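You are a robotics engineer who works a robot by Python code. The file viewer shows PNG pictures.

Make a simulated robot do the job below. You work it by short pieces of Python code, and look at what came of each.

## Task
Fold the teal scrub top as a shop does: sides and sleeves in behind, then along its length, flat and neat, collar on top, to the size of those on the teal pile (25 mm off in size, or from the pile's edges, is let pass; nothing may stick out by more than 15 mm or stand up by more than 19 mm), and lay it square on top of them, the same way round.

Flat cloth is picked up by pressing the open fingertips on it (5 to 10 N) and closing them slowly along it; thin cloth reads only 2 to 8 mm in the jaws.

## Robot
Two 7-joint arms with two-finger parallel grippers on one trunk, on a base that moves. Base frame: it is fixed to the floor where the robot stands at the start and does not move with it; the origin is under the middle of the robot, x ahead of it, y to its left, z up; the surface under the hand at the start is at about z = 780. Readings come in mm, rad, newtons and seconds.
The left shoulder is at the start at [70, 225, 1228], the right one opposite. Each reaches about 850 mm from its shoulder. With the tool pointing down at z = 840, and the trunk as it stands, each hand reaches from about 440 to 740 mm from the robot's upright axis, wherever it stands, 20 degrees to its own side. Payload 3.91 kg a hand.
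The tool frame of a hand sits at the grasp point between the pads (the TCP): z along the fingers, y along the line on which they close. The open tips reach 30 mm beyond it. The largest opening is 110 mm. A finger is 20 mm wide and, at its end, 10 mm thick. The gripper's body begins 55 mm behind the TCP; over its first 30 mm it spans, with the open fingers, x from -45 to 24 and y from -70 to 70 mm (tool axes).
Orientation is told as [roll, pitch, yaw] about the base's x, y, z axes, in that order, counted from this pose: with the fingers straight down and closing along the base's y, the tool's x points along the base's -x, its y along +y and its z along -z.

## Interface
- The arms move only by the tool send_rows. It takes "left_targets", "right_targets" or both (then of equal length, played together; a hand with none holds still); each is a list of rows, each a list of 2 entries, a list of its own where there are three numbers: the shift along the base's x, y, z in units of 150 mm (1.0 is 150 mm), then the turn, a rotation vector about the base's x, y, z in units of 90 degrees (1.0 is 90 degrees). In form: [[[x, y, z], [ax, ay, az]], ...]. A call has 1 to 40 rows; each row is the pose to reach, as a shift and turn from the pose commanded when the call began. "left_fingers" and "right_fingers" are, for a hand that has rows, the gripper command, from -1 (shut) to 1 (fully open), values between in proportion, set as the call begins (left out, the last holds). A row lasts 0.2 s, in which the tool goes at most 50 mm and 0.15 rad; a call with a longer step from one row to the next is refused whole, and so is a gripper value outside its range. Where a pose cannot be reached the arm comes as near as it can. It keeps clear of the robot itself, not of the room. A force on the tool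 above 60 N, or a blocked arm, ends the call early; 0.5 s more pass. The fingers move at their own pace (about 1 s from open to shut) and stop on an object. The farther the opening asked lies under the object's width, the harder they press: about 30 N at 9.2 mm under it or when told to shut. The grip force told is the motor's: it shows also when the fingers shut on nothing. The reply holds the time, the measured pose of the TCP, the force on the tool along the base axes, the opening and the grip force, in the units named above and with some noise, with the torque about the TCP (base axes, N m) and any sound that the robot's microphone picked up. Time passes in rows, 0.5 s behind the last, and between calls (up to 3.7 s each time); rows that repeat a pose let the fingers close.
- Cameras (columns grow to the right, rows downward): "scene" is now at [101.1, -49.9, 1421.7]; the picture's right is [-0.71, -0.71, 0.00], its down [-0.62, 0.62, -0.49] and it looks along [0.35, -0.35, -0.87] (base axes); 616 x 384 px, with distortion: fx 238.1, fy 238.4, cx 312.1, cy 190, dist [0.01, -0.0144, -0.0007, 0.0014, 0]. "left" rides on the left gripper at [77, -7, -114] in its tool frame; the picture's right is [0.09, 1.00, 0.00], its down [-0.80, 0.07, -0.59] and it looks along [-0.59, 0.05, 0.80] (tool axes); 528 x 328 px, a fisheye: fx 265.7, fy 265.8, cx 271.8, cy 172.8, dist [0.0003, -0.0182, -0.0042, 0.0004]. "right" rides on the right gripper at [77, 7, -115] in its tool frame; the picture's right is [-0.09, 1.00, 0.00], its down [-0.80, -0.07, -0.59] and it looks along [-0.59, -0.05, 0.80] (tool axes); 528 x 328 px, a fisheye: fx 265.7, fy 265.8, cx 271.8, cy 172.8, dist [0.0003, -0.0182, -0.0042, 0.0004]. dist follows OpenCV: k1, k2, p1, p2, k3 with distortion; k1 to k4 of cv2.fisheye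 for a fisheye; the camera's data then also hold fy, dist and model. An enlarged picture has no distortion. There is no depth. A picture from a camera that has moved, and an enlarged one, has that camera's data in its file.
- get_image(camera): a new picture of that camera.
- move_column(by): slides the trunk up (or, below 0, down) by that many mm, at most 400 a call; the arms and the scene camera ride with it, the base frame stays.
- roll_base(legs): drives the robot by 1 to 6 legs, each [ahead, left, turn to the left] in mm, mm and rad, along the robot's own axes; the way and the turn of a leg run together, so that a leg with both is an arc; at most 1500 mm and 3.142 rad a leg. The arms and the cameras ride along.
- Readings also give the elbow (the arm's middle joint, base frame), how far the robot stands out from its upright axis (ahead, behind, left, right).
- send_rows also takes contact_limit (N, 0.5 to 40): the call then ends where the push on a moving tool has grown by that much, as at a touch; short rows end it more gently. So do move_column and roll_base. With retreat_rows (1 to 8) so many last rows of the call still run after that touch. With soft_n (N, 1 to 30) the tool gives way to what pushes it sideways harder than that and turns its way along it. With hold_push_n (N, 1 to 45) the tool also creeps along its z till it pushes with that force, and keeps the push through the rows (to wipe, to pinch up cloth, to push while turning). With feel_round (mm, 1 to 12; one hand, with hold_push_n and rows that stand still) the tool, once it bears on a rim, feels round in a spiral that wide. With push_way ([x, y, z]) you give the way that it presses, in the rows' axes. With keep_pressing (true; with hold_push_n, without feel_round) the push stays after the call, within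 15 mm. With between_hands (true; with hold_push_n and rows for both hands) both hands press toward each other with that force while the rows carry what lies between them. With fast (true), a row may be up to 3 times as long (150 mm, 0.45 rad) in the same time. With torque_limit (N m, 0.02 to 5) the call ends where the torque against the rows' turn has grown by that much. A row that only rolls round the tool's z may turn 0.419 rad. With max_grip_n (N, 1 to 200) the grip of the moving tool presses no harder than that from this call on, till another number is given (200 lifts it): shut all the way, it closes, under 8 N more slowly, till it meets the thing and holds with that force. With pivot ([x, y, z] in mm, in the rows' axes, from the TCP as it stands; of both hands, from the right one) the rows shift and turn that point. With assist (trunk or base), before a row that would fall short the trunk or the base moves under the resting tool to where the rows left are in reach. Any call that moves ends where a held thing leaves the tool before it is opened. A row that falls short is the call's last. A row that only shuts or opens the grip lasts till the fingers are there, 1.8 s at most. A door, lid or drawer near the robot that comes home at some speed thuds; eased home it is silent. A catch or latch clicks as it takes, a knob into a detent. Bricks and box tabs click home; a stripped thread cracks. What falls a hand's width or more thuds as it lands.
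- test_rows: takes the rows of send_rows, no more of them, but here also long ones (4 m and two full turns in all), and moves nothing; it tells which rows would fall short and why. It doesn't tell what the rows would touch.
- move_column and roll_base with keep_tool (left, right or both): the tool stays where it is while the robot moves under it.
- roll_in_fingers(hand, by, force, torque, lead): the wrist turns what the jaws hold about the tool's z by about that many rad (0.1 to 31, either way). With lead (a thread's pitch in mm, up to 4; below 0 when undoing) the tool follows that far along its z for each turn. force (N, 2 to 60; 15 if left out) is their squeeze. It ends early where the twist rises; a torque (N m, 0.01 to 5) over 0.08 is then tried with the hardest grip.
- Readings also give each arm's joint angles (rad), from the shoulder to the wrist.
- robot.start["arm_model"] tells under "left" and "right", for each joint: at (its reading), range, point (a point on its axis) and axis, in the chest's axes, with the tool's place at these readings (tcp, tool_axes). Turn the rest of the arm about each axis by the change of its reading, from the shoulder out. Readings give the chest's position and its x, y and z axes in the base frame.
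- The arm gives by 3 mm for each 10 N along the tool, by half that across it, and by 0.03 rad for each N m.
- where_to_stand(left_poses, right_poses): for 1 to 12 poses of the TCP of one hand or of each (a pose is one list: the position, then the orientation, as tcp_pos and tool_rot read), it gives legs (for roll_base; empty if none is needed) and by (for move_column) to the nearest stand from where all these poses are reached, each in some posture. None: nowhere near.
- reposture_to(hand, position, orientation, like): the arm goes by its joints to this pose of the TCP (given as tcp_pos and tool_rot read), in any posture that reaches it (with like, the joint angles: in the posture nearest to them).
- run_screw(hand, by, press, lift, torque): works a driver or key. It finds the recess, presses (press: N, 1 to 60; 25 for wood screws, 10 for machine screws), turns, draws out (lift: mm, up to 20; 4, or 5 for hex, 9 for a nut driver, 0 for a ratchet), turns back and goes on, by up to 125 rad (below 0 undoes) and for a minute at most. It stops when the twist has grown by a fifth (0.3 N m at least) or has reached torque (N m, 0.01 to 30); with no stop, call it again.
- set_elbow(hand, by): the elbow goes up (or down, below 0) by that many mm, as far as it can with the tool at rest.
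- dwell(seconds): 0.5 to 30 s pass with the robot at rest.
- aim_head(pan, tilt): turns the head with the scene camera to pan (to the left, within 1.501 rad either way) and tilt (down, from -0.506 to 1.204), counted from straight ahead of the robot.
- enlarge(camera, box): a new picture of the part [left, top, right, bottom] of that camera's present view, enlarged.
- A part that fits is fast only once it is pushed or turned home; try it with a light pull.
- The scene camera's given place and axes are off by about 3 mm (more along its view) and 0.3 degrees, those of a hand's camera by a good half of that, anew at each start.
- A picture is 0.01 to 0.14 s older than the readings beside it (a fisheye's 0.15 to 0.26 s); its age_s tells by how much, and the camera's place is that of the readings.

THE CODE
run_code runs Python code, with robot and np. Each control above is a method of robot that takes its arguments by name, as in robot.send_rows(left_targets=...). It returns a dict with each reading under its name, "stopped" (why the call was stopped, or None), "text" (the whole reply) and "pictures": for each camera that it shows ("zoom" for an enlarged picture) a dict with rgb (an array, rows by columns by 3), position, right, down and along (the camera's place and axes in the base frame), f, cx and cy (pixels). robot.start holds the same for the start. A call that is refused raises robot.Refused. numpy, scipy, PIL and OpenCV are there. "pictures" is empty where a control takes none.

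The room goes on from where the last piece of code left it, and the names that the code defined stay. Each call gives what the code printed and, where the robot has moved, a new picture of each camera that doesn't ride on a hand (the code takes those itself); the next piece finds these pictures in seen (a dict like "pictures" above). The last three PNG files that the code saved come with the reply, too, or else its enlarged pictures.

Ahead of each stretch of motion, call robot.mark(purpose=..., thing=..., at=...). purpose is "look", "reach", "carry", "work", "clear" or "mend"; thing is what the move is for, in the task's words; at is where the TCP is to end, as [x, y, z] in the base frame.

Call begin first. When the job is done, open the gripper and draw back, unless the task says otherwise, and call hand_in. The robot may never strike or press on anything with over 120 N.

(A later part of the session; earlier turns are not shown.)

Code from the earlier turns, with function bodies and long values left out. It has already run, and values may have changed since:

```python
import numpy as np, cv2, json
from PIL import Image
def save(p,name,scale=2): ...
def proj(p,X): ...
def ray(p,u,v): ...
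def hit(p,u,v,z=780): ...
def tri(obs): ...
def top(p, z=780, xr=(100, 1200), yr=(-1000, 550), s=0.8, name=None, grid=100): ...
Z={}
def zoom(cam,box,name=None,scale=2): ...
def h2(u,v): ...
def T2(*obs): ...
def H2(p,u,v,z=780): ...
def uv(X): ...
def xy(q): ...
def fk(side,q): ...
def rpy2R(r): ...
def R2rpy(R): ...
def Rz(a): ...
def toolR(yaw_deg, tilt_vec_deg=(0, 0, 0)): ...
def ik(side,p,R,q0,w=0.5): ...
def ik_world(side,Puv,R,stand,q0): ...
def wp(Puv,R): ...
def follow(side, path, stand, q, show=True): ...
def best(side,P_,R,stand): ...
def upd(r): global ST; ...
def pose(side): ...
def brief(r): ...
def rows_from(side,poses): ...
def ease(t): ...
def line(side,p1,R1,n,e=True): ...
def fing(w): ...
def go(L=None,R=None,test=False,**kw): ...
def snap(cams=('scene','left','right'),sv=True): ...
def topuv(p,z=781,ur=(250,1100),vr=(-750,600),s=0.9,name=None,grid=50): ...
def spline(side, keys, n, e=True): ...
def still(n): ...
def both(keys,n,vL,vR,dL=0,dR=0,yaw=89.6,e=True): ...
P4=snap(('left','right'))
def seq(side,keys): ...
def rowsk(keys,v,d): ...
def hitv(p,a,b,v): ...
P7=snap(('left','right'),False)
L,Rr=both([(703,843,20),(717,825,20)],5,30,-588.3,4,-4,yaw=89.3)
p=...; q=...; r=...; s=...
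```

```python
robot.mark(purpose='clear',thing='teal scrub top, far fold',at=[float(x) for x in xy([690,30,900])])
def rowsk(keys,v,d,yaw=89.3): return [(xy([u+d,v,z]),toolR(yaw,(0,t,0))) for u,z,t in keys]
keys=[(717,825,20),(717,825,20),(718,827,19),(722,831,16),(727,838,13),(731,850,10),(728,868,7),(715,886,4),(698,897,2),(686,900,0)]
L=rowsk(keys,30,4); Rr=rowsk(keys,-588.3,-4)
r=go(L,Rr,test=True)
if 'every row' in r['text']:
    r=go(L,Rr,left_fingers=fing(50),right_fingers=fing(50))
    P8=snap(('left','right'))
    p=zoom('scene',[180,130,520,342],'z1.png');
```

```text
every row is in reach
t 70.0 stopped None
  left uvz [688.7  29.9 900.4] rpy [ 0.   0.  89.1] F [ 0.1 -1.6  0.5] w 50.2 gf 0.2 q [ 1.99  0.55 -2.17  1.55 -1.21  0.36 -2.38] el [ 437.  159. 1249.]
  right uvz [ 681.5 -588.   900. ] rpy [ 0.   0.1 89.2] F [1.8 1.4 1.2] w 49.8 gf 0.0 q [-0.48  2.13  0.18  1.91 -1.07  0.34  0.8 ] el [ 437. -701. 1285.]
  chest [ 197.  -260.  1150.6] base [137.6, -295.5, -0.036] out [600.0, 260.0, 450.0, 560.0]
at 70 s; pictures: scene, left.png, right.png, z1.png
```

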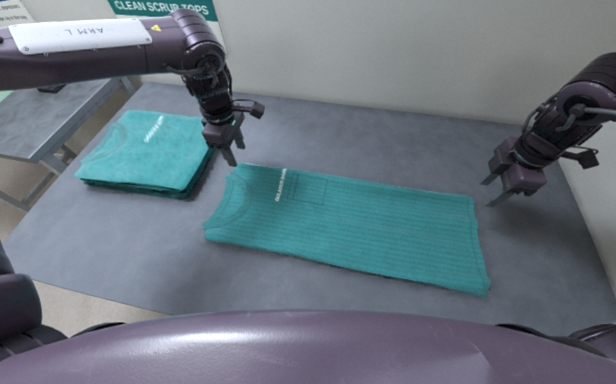

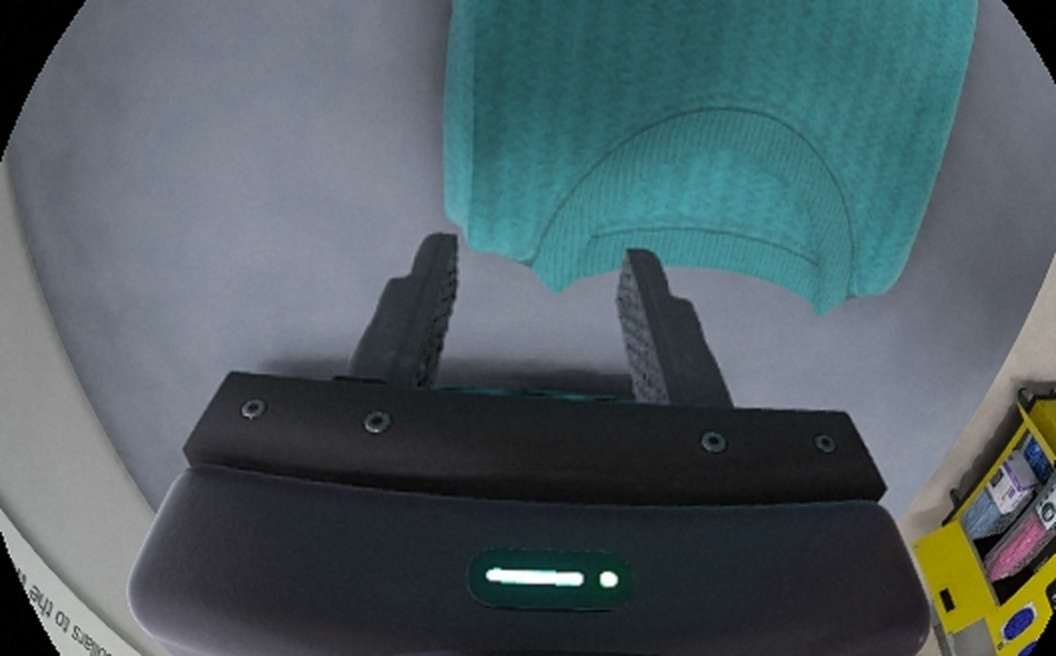

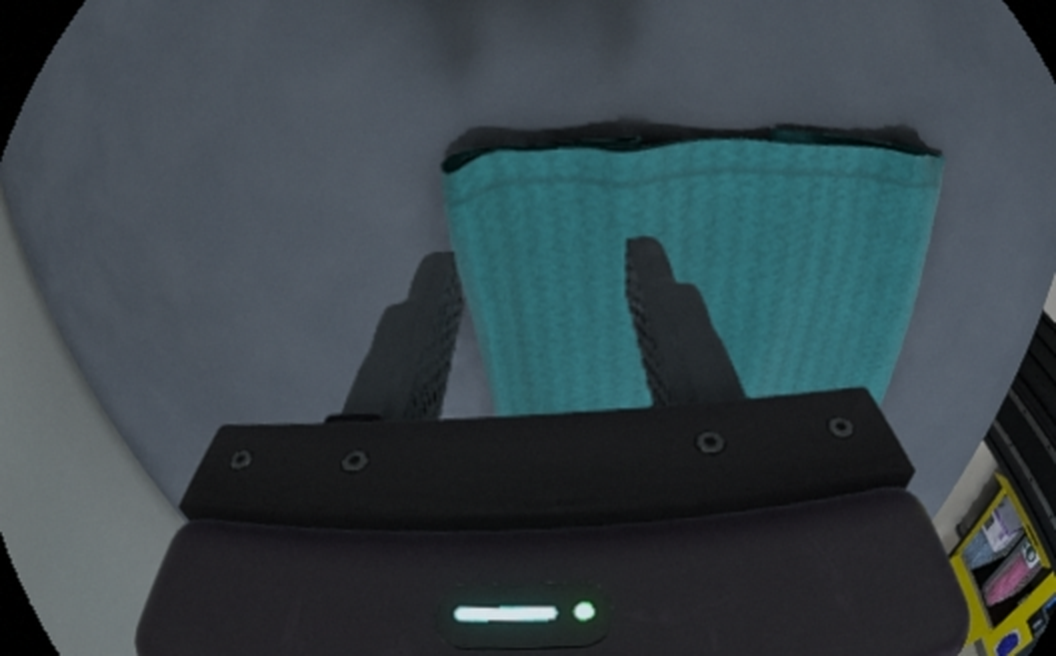

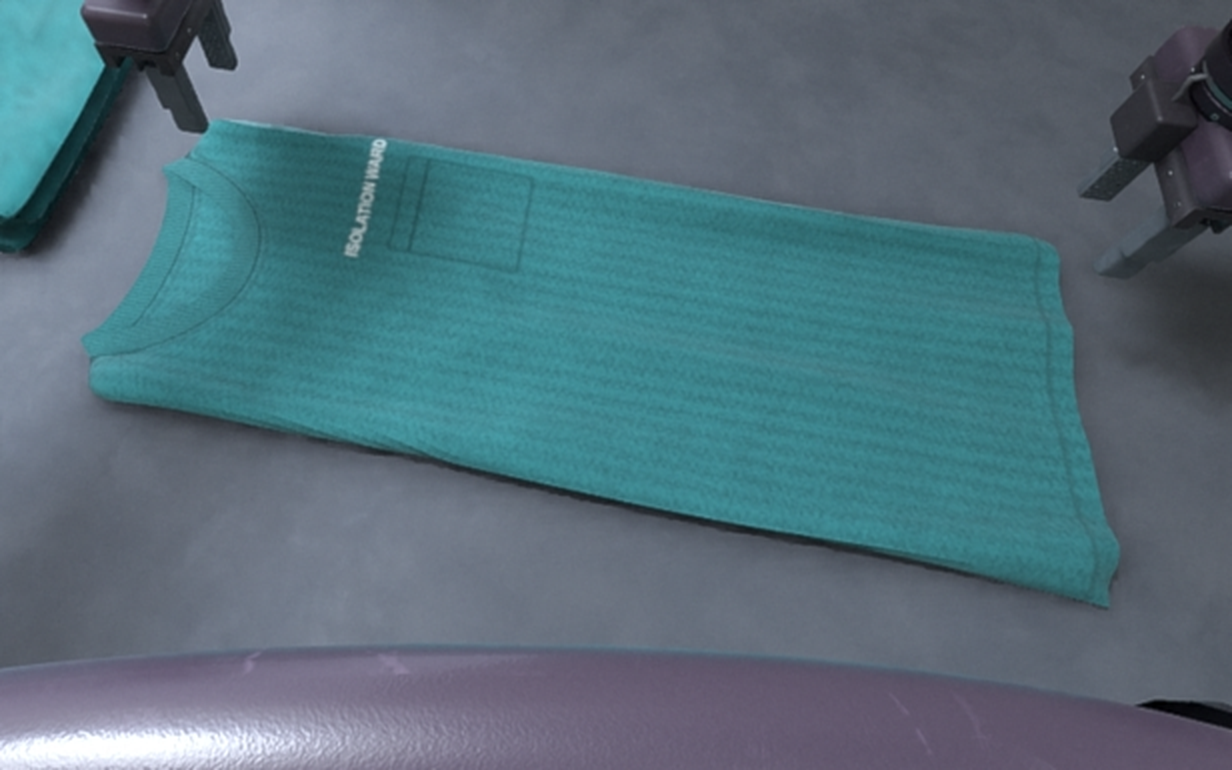

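```python
topuv(p,790,(400,800),(-680,160),1.45,'z1.png');
Sa=zoom('scene',[195,150,345,275]); Sb=zoom('scene',[350,180,500,305])
La=zoom('left',[200,0,500,170]); Ra=zoom('right',[200,40,490,210])
def rect(p,z,ur,vr,s):
    im=topuv(p,z,ur,vr,s,None,0).astype(np.float32); return im
def sweep(pa,pb,ur,vr,zs,s=1.0,win=15):
    best=None; C=[]
    for z in zs:
        a=rect(pa,z,ur,vr,s); b=rect(pb,z,ur,vr,s)
        a=np.log(a.mean(2)+5); b=np.log(b.mean(2)+5)
        a=cv2.GaussianBlur(a,(0,0),0.9*s)-cv2.GaussianBlur(a,(0,0),3.5*s); b=cv2.GaussianBlur(b,(0,0),0.9*s)-cv2.GaussianBlur(b,(0,0),3.5*s)
        g=lambda x: cv2.GaussianBlur(x,(0,0),win*s/2.5)
        C.append(g(a*b)/np.sqrt(g(a*a)*g(b*b)+1e-10))
    C=np.array(C); return np.array(zs)[C.argmax(0)],C.max(0)
a=topuv(Sa,790,(440,780),(-130,120),2,None); b=topuv(La,790,(440,780),(-130,120),2,None)
Image.fromarray(np.hstack([a,b])).save('z2.png')
a=topuv(Sb,790,(440,780),(-640,-390),2,None); b=topuv(Ra,790,(440,780),(-640,-390),2,None)
Image.fromarray(np.hstack([a,b])).save('z3.png')
```

```text
at 70 s; pictures: z1.png, z2.png, z3.png
```

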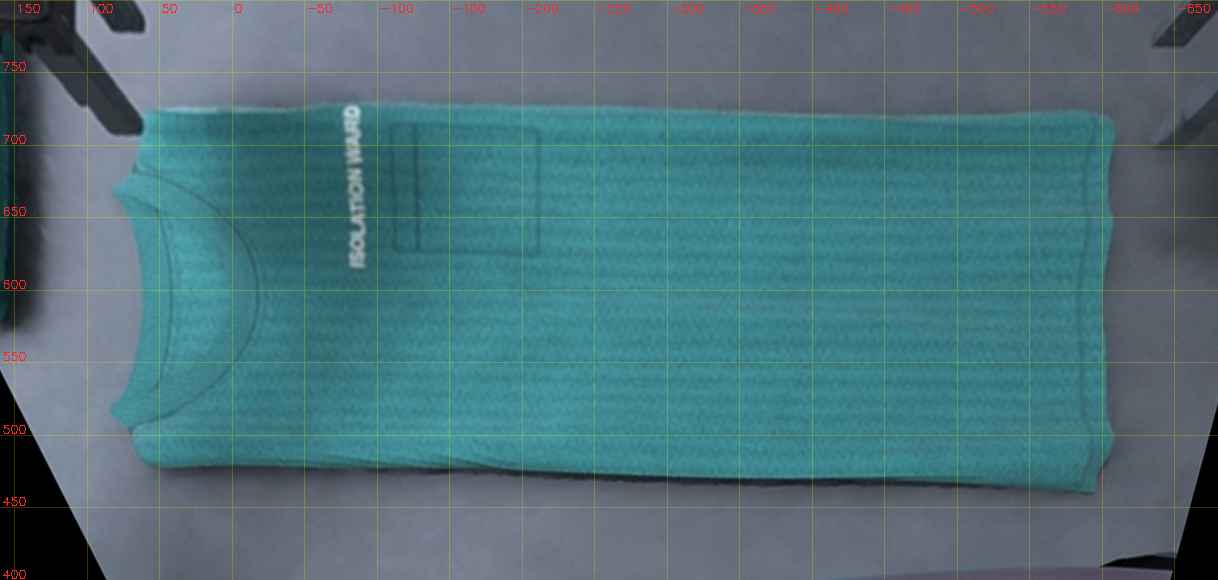

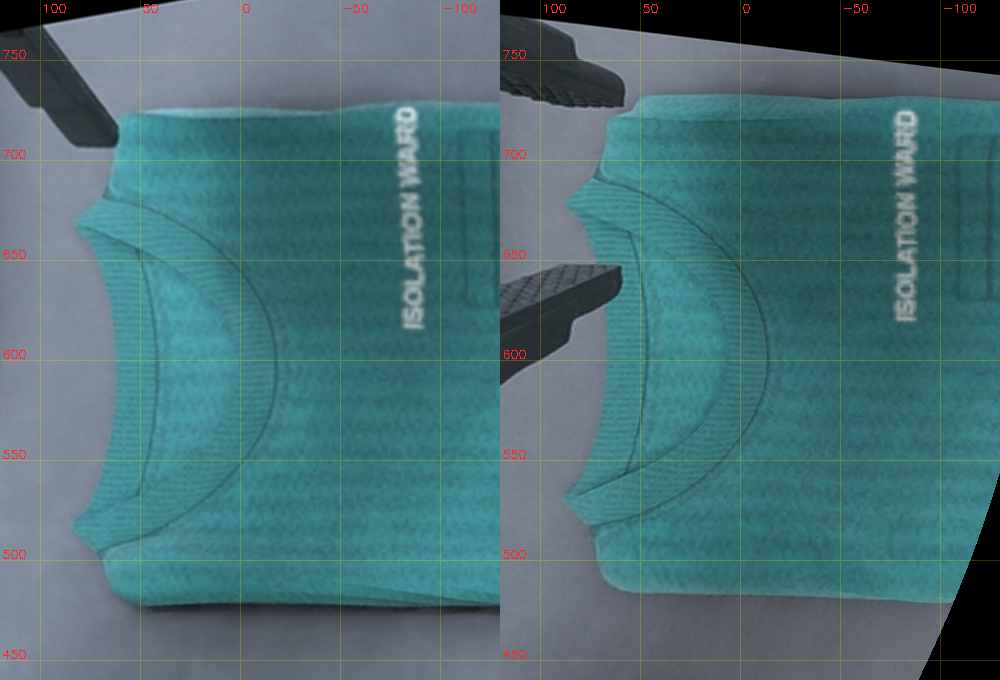

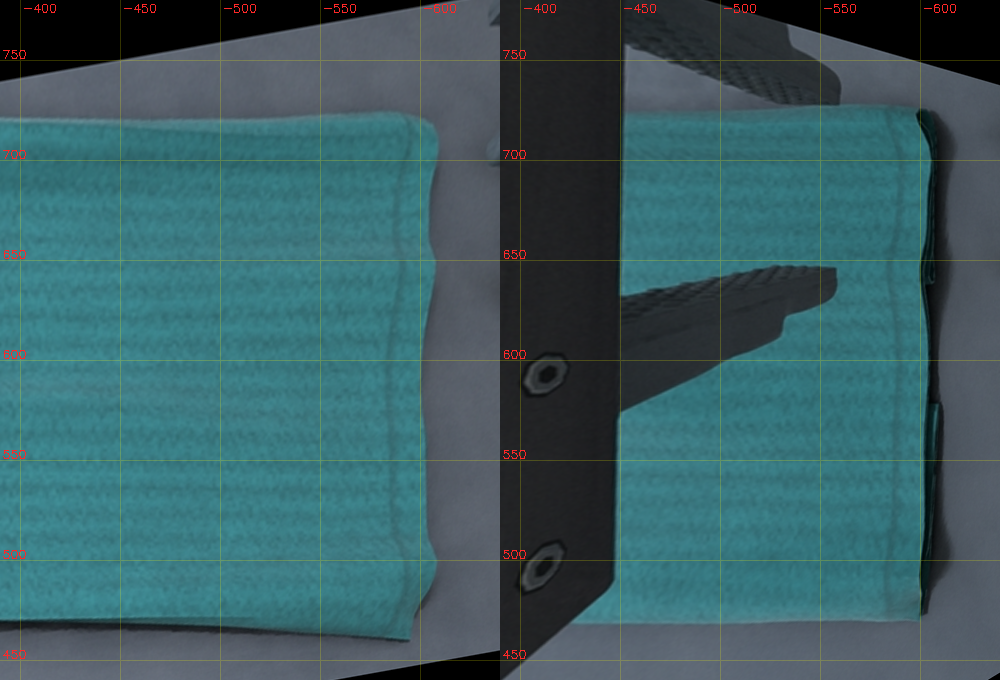

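```python
Pp=zoom('scene',[65,95,235,205],'z1.png')
ims=[topuv(pp,828,(520,900),(110,530),1.45,None) for pp in (Pp,Z['pile2'],P4['left'],P7['left'])]
Image.fromarray(np.vstack([np.hstack(ims[:2]),np.hstack(ims[2:])])).save('z2.png')
```

```text
at 70 s; pictures: z1.png, z2.png
```

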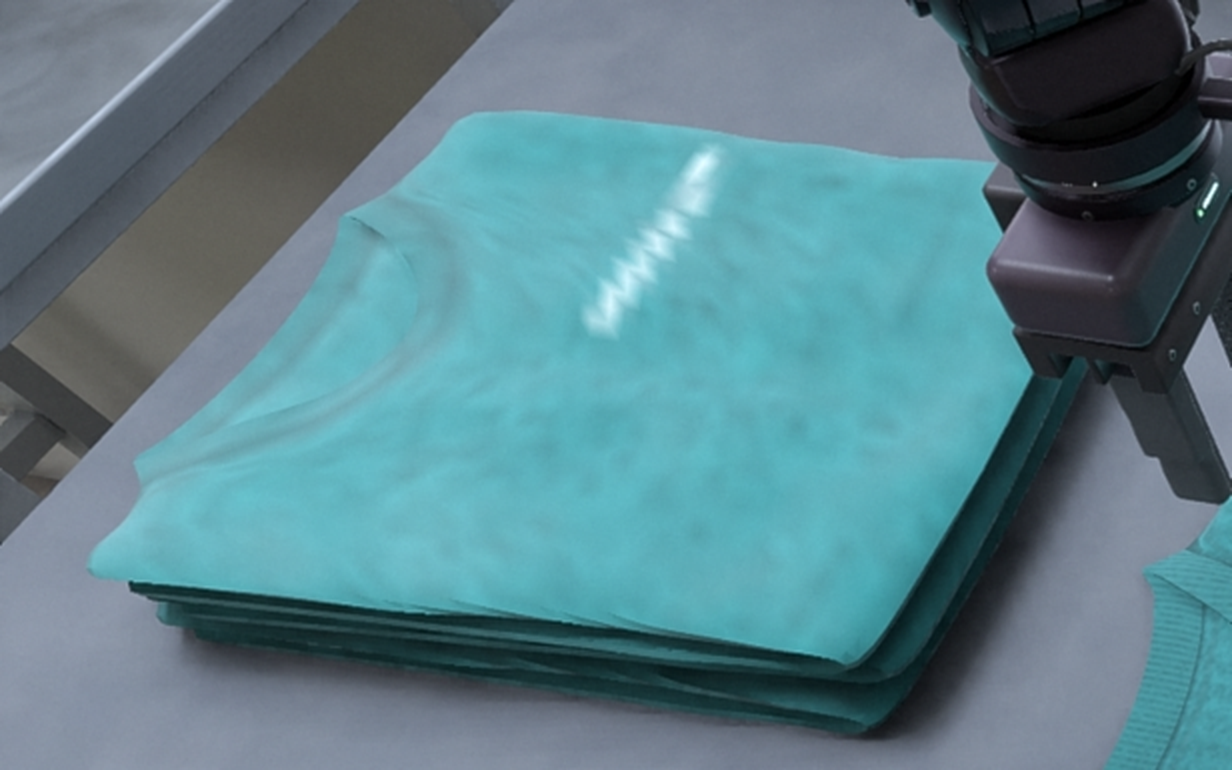

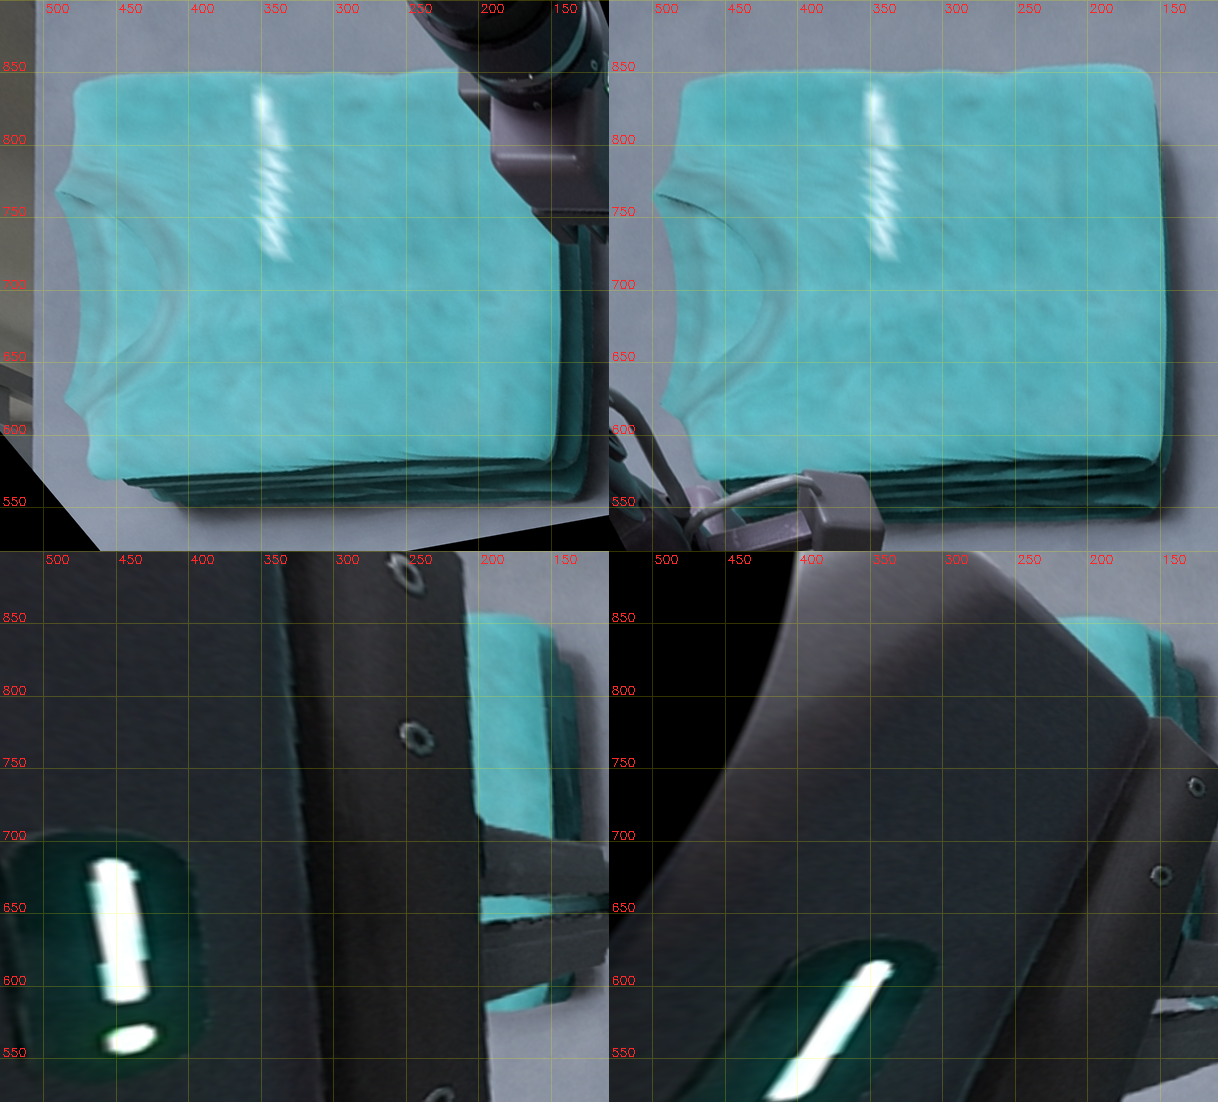

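```python
robot.mark(purpose='mend',thing='teal scrub top: widen the strip to the pile, pinch its far side',at=[float(x) for x in xy([689,8,815])])
Rf=toolR(89.3)
L=spline('left',[([689,10,850],Rf),([689,8,818],Rf)],7); Rr=spline('right',[([683,-585,850],Rf),([683,-584,818],Rf)],7)
r=go(L,Rr,left_fingers=fing(46),right_fingers=fing(46))
r=upd(robot.send_rows(left_targets=still(5),right_targets=still(5),hold_push_n=8)); brief(r)
P9=snap(('left','right'))
```

```text
t 72.4 stopped None
  left uvz [689.6   7.6 818.4] rpy [ 0.1  0.  89.1] F [ 0.3  0.4 -3.4] w 46.1 gf 0.1 q [ 1.82  0.48 -2.19  1.5  -1.09  0.25 -2.33] el [ 462.  146. 1206.]
  right uvz [ 683.2 -583.8  818. ] rpy [ 0.1  0.1 89.2] F [0.2 1.  3.1] w 45.8 gf 0.0 q [-0.77  2.14  0.23  1.84 -0.88  0.22  0.84] el [ 474. -692. 1256.]
  chest [ 197.5 -260.  1150.6] base [137.6, -295.4, -0.036] out [600.0, 260.0, 430.0, 550.0]
t 73.8 stopped None
  left uvz [689.8   7.8 813.9] rpy [ 0.   0.1 89.6] F [-3.2  0.3  9.2] w 46.1 gf 0.0 q [ 1.8   0.48 -2.19  1.48 -1.08  0.25 -2.33] el [ 464.  145. 1203.]
  right uvz [ 683.1 -583.9  815.1] rpy [-0.1  0.1 89.2] F [-0.5  0.9  6.8] w 45.8 gf 0.1 q [-0.79  2.14  0.24  1.84 -0.87  0.22  0.84] el [ 476. -690. 1255.]
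  chest [ 195.5 -260.4 1150.7] base [137.6, -295.4, -0.036] out [600.0, 260.0, 430.0, 550.0]
at 74 s; pictures: scene, left.png, right.png
```

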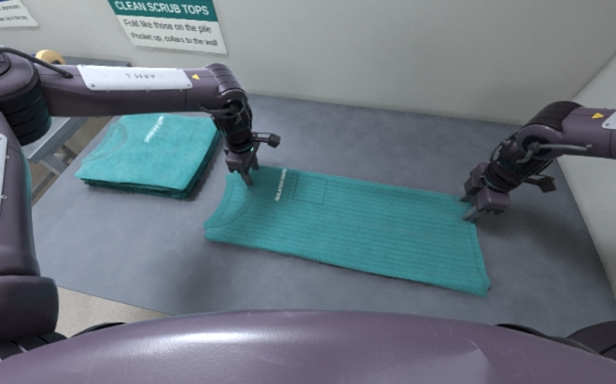

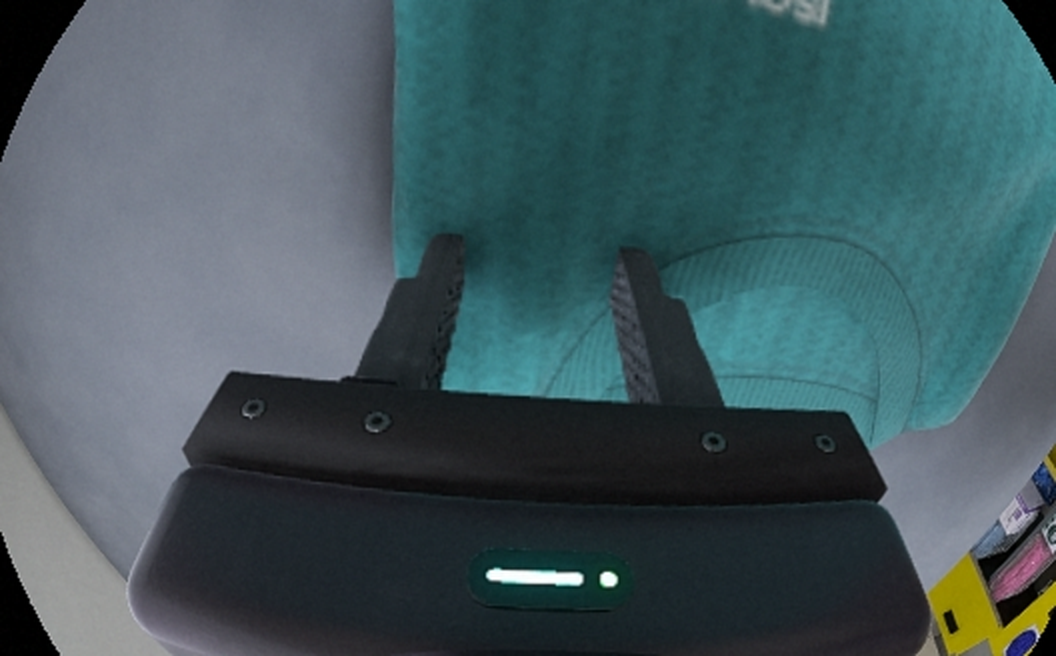

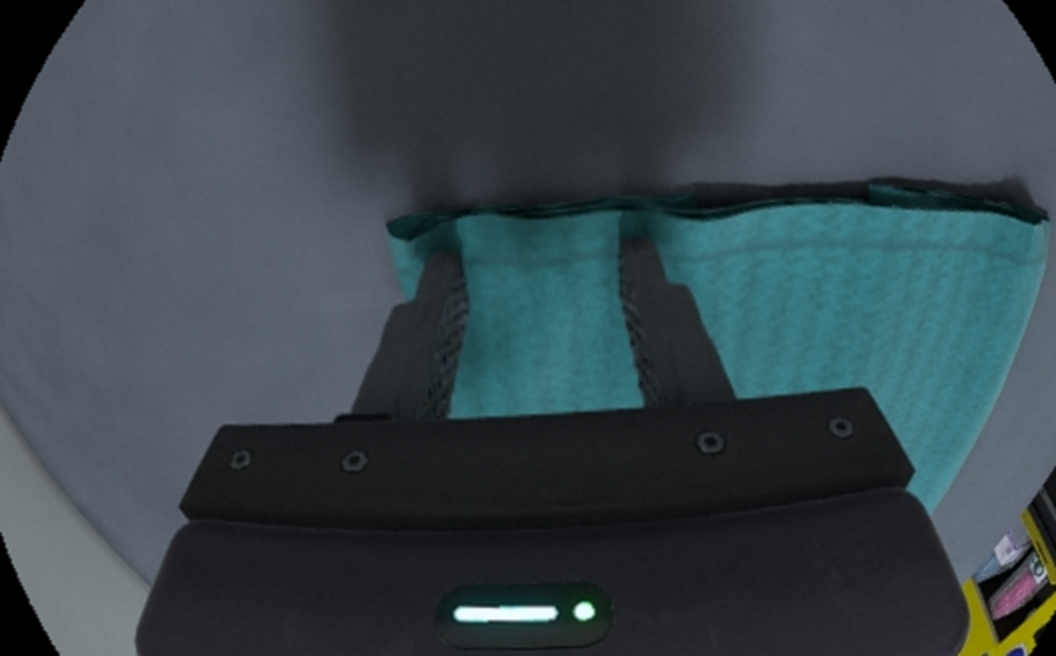

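```python
r=upd(robot.send_rows(left_targets=still(3),right_targets=still(3),hold_push_n=8,left_fingers=fing(26),right_fingers=fing(26))); brief(r)
r=upd(robot.send_rows(left_targets=still(6),right_targets=still(6),hold_push_n=8,left_fingers=-1,right_fingers=-1,max_grip_n=15)); brief(r)
p=zoom('scene',[180,130,520,342]);
topuv(p,790,(400,800),(-680,160),1.45,'z1.png');
q=zoom('right',[200,60,400,180],'z2.png')
s=zoom('left',[180,0,420,200],'z3.png')
```

```text
t 75.4 stopped None
  left uvz [690.    7.5 814.1] rpy [-0.4  0.2 89.6] F [0.5 0.1 8. ] w 24.7 gf 1.2 q [ 1.8   0.49 -2.18  1.49 -1.08  0.24 -2.33] el [ 462.  146. 1203.]
  right uvz [ 683.8 -584.1  815. ] rpy [-0.1  0.  89.3] F [-1.9  1.7  8.5] w 26.4 gf 1.8 q [-0.79  2.14  0.24  1.83 -0.87  0.22  0.84] el [ 476. -690. 1255.]
  chest [ 195.7 -260.1 1150.7] base [137.7, -295.4, -0.036] out [600.0, 260.0, 430.0, 550.0]
t 78.4 stopped None
  left uvz [690.1   7.5 814.3] rpy [-0.3  0.4 89.5] F [-1.8 -0.4  8.2] w 7.7 gf 13.5 q [ 1.8   0.49 -2.18  1.49 -1.07  0.24 -2.33] el [ 462.  146. 1203.]
  right uvz [ 683.7 -583.9  815.1] rpy [-0.1 -0.1 89.4] F [0.  2.6 7.6] w 4.9 gf 16.2 q [-0.79  2.14  0.24  1.84 -0.86  0.22  0.84] el [ 476. -690. 1255.]
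  chest [ 195.8 -260.1 1150.7] base [137.6, -295.4, -0.036] out [600.0, 260.0, 430.0, 550.0]
at 78 s; pictures: scene, z1.png, z2.png, z3.png
```

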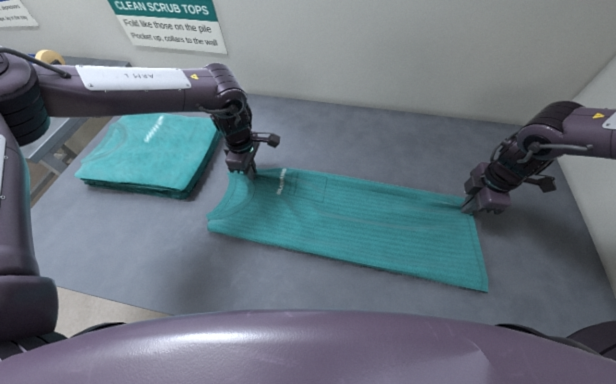

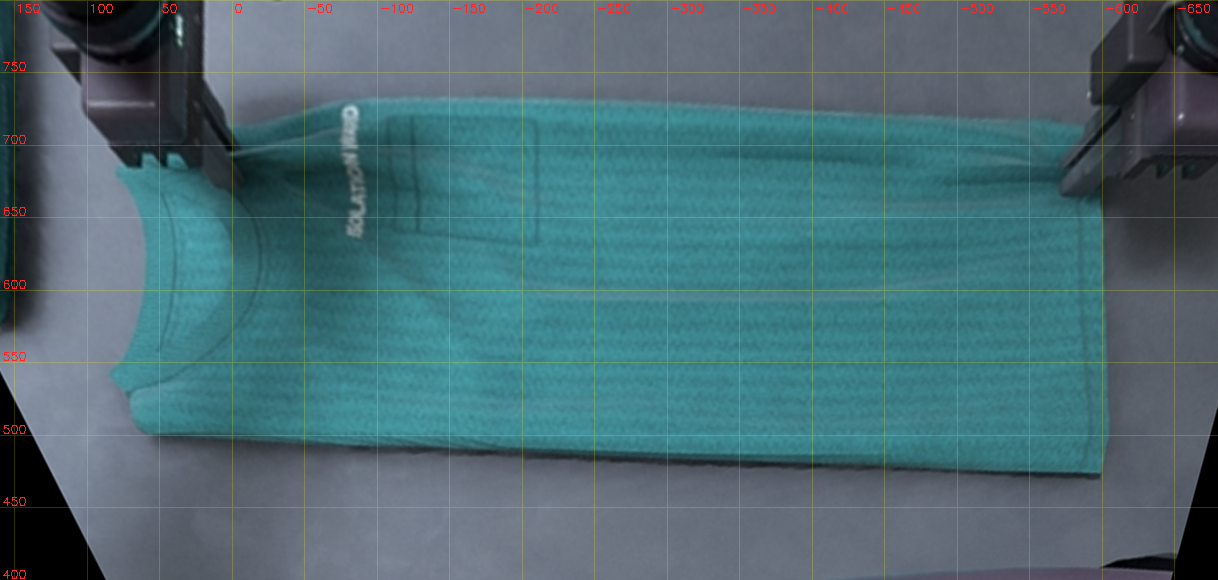

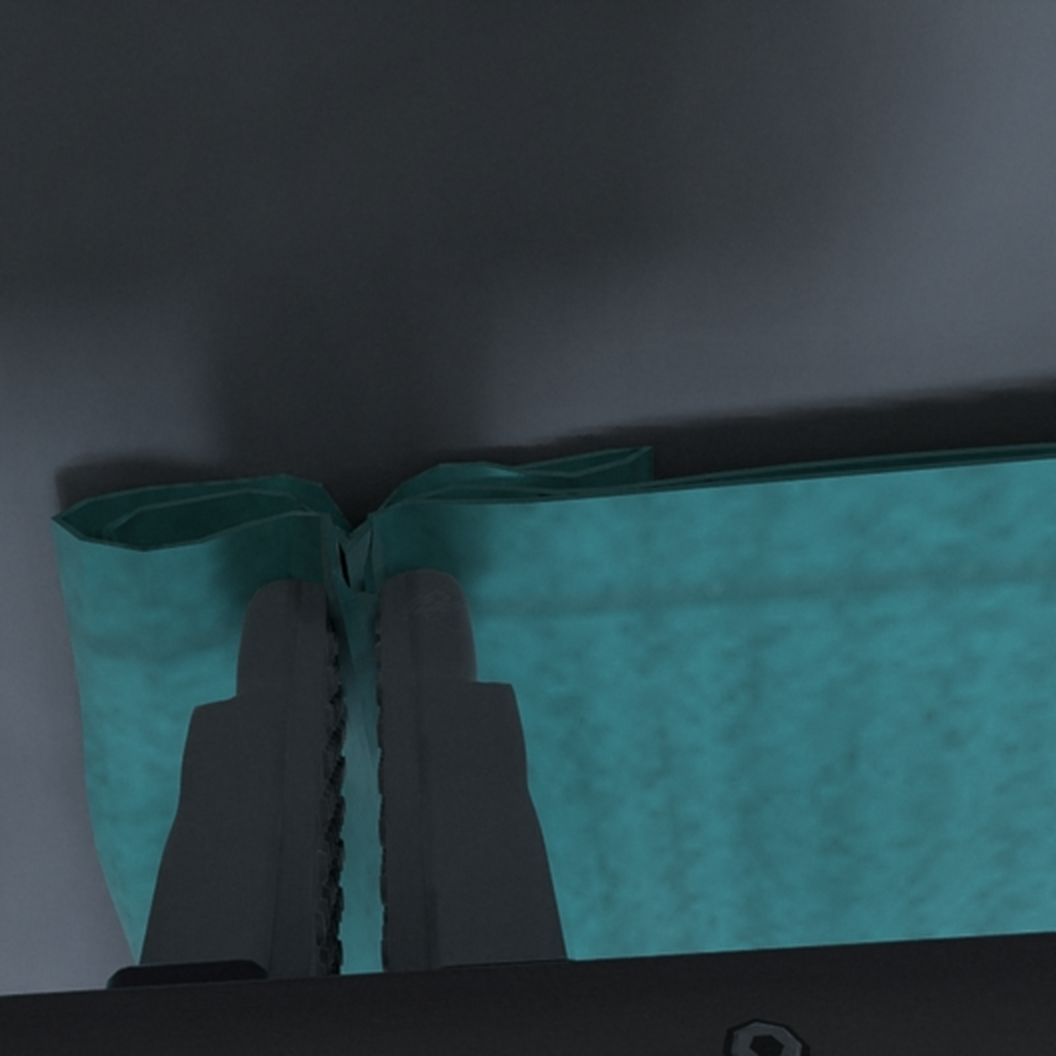

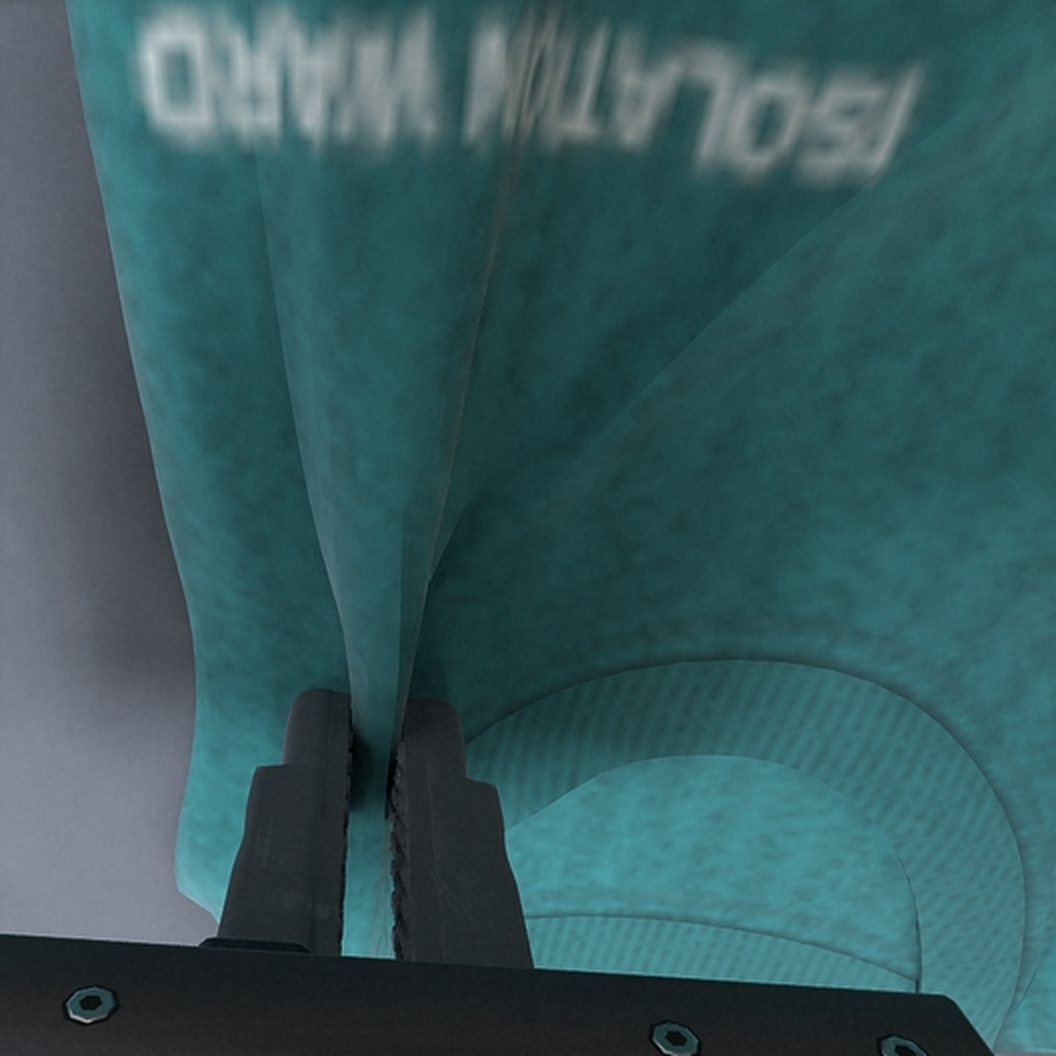

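```python
robot.mark(purpose='mend',thing='teal scrub top: roll the near fold outward',at=[float(x) for x in xy([688,9,895])])
L=spline('left',[([687,8.5,850],Rf),([686,9,895],Rf)],7); Rr=spline('right',[([677,-585,850],Rf),([666,-585.5,895],Rf)],7)
r=go(L,Rr)
p=zoom('scene',[180,130,520,342]);
topuv(p,790,(400,800),(-680,160),1.45,'z1.png');
q=zoom('right',[220,30,480,170],'z2.png')
s=zoom('left',[220,20,500,200],'z3.png')
```

```text
t 80.3 stopped None
  left uvz [685.6   9.5 891.7] rpy [ 0.4  0.  89.1] F [-0.1  0.1 -1.9] w 6.8 gf 23.0 q [ 1.96  0.53 -2.13  1.56 -1.22  0.34 -2.34] el [ 444.  153. 1242.]
  right uvz [ 666.3 -585.1  892.3] rpy [ 0.3  0.4 89.4] F [-0.4  1.8  0.4] w 4.8 gf 16.2 q [-0.45  2.1   0.16  1.96 -1.08  0.3   0.82] el [ 430. -708. 1281.]
  chest [ 197.5 -259.9 1150.6] base [137.6, -295.4, -0.036] out [590.0, 260.0, 440.0, 560.0]
at 81 s; pictures: scene, z1.png, z2.png, z3.png
```

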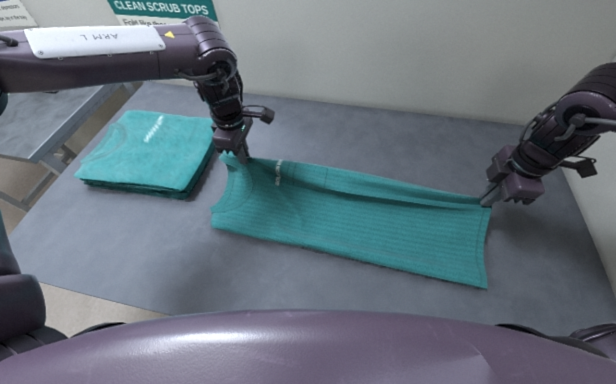

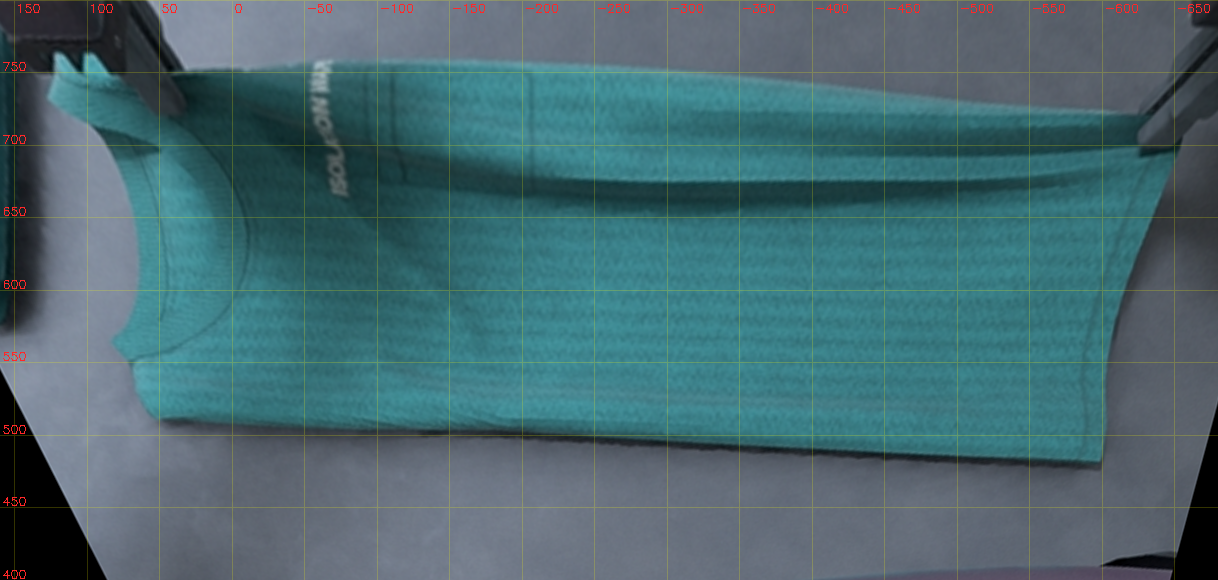

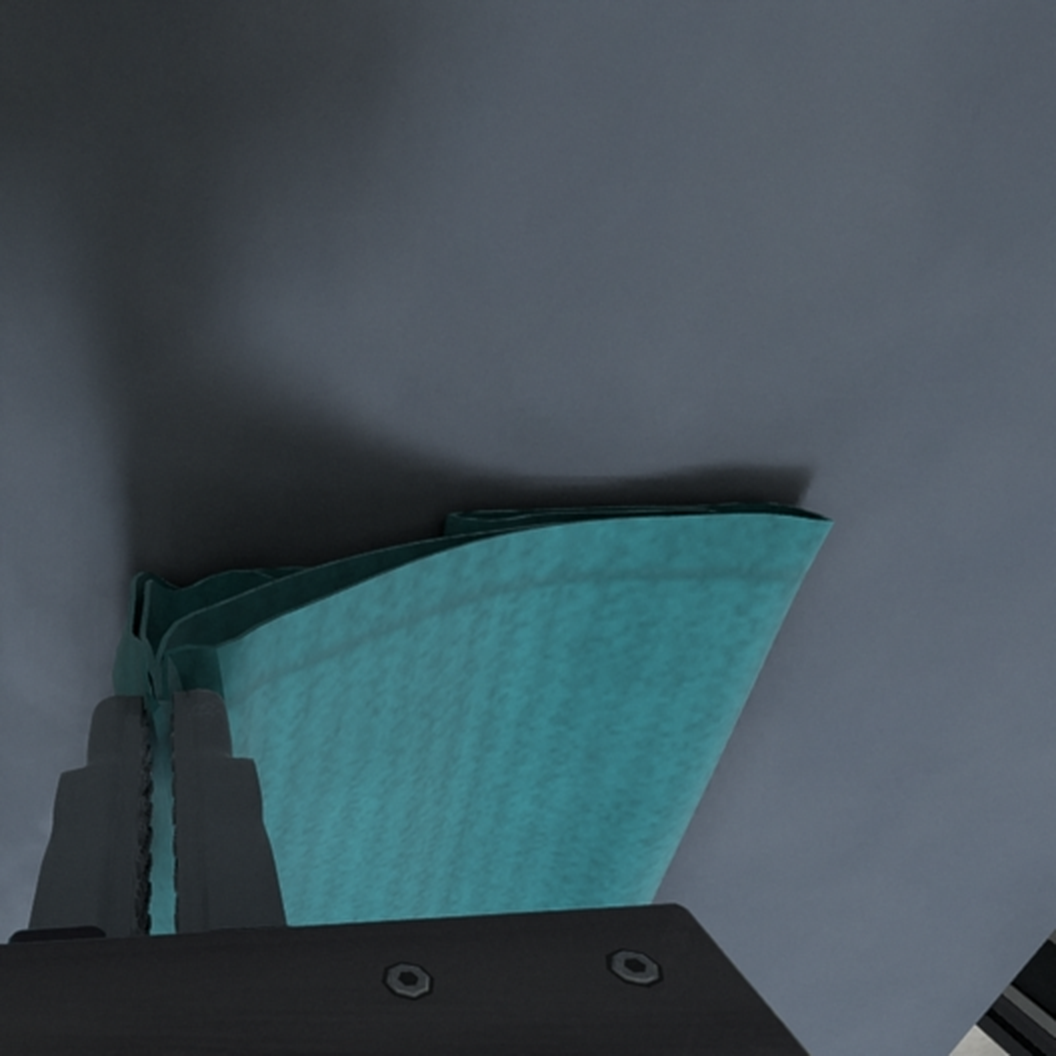

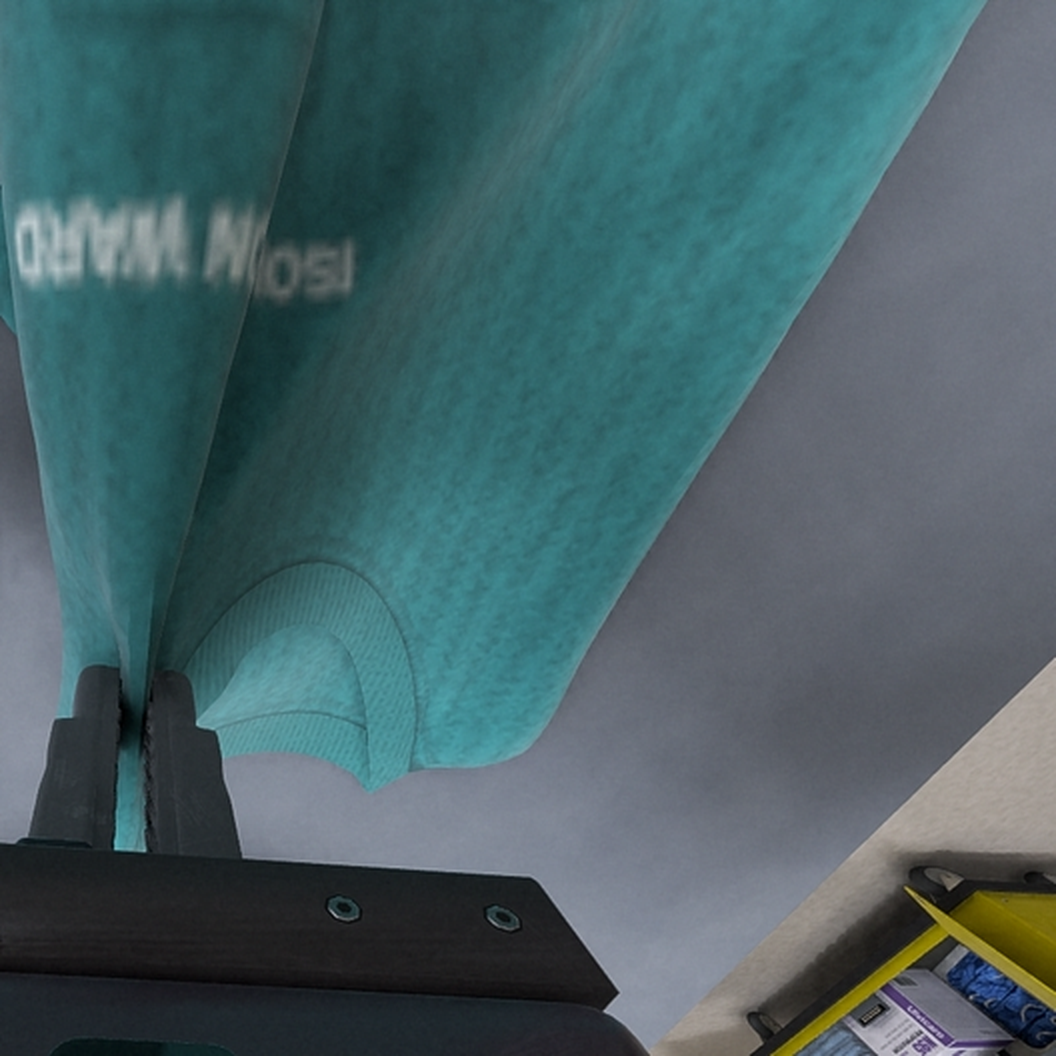

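```python
print('hem flap edge',uv(H2(q,448,515,783)),'fold',uv(H2(q,832,520,788)))
print('neck',uv(H2(s,412,770,787)),'fold',uv(H2(s,545,735,788)))
q2=zoom('right',[230,70,330,140],'z2.png')
```

```text
hem flap edge [ 582.21 -604.1   783.  ] fold [ 476.9  -593.31  788.  ]
neck [559.85  75.36 787.  ] fold [510.85  53.69 788.  ]
at 81 s; pictures: z2.png
```

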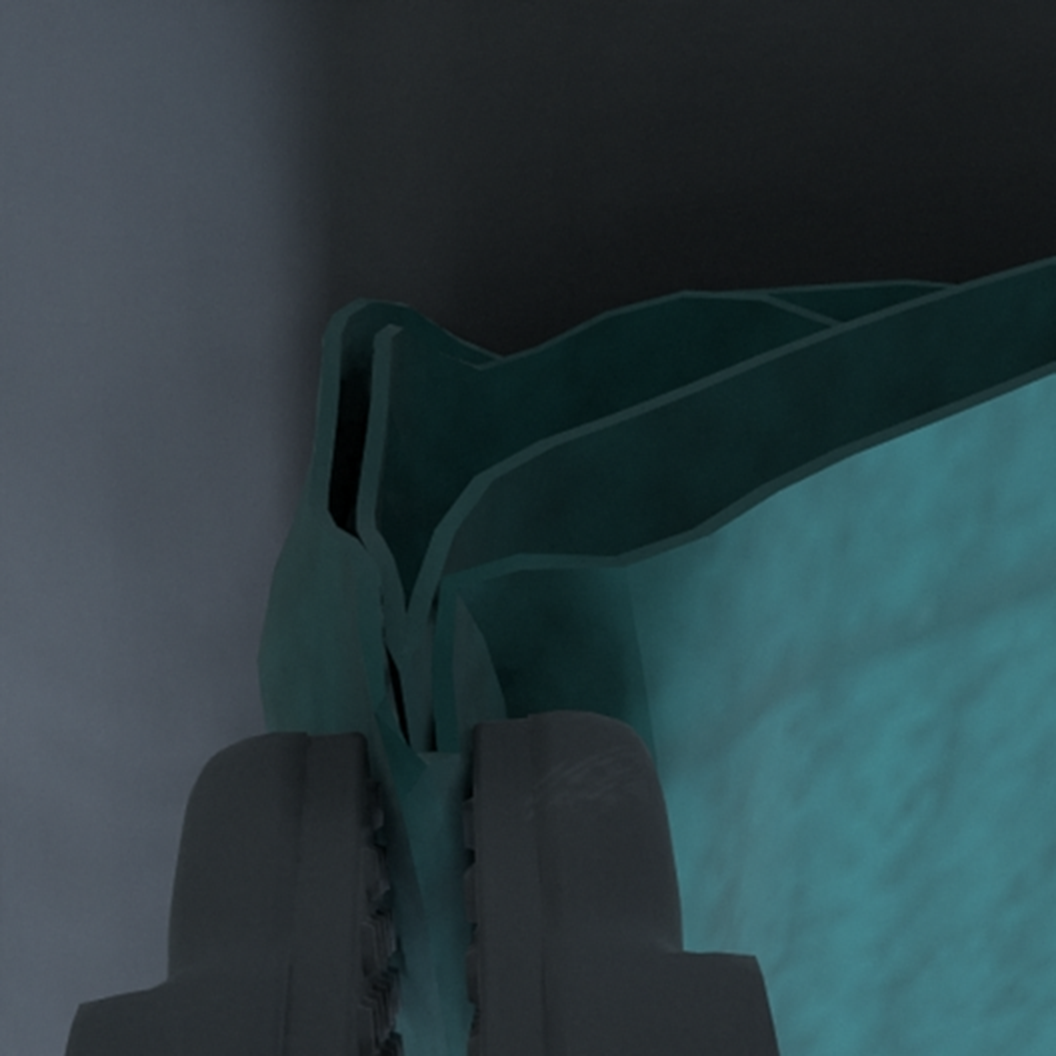

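```python
for v0 in (-601,-605):
    print(v0,[hitv(q2,a,b,v0)[[0,2]].round().tolist() for a,b in ((415,770),(385,600),(320,510),(360,300),(490,365),(690,295),(930,282))])
print([uv(H2(q2,a,b,783)).round() for a,b in ((360,300),(690,295),(930,282))])
s2=zoom('left',[200,0,300,130],'z1.png')
P9=snap(('left','right'))
```

```text
-601 [[665.0, 881.0], [667.0, 858.0], [672.0, 842.0], [670.0, 797.0], [660.0, 816.0], [645.0, 804.0], [627.0, 807.0]]
-605 [[665.0, 889.0], [667.0, 867.0], [671.0, 852.0], [669.0, 811.0], [660.0, 829.0], [646.0, 818.0], [629.0, 820.0]]
[array([ 671., -597.,  783.]), array([ 643., -595.,  783.]), array([ 623., -594.,  783.])]
at 81 s; pictures: z1.png, left.png, right.png
```

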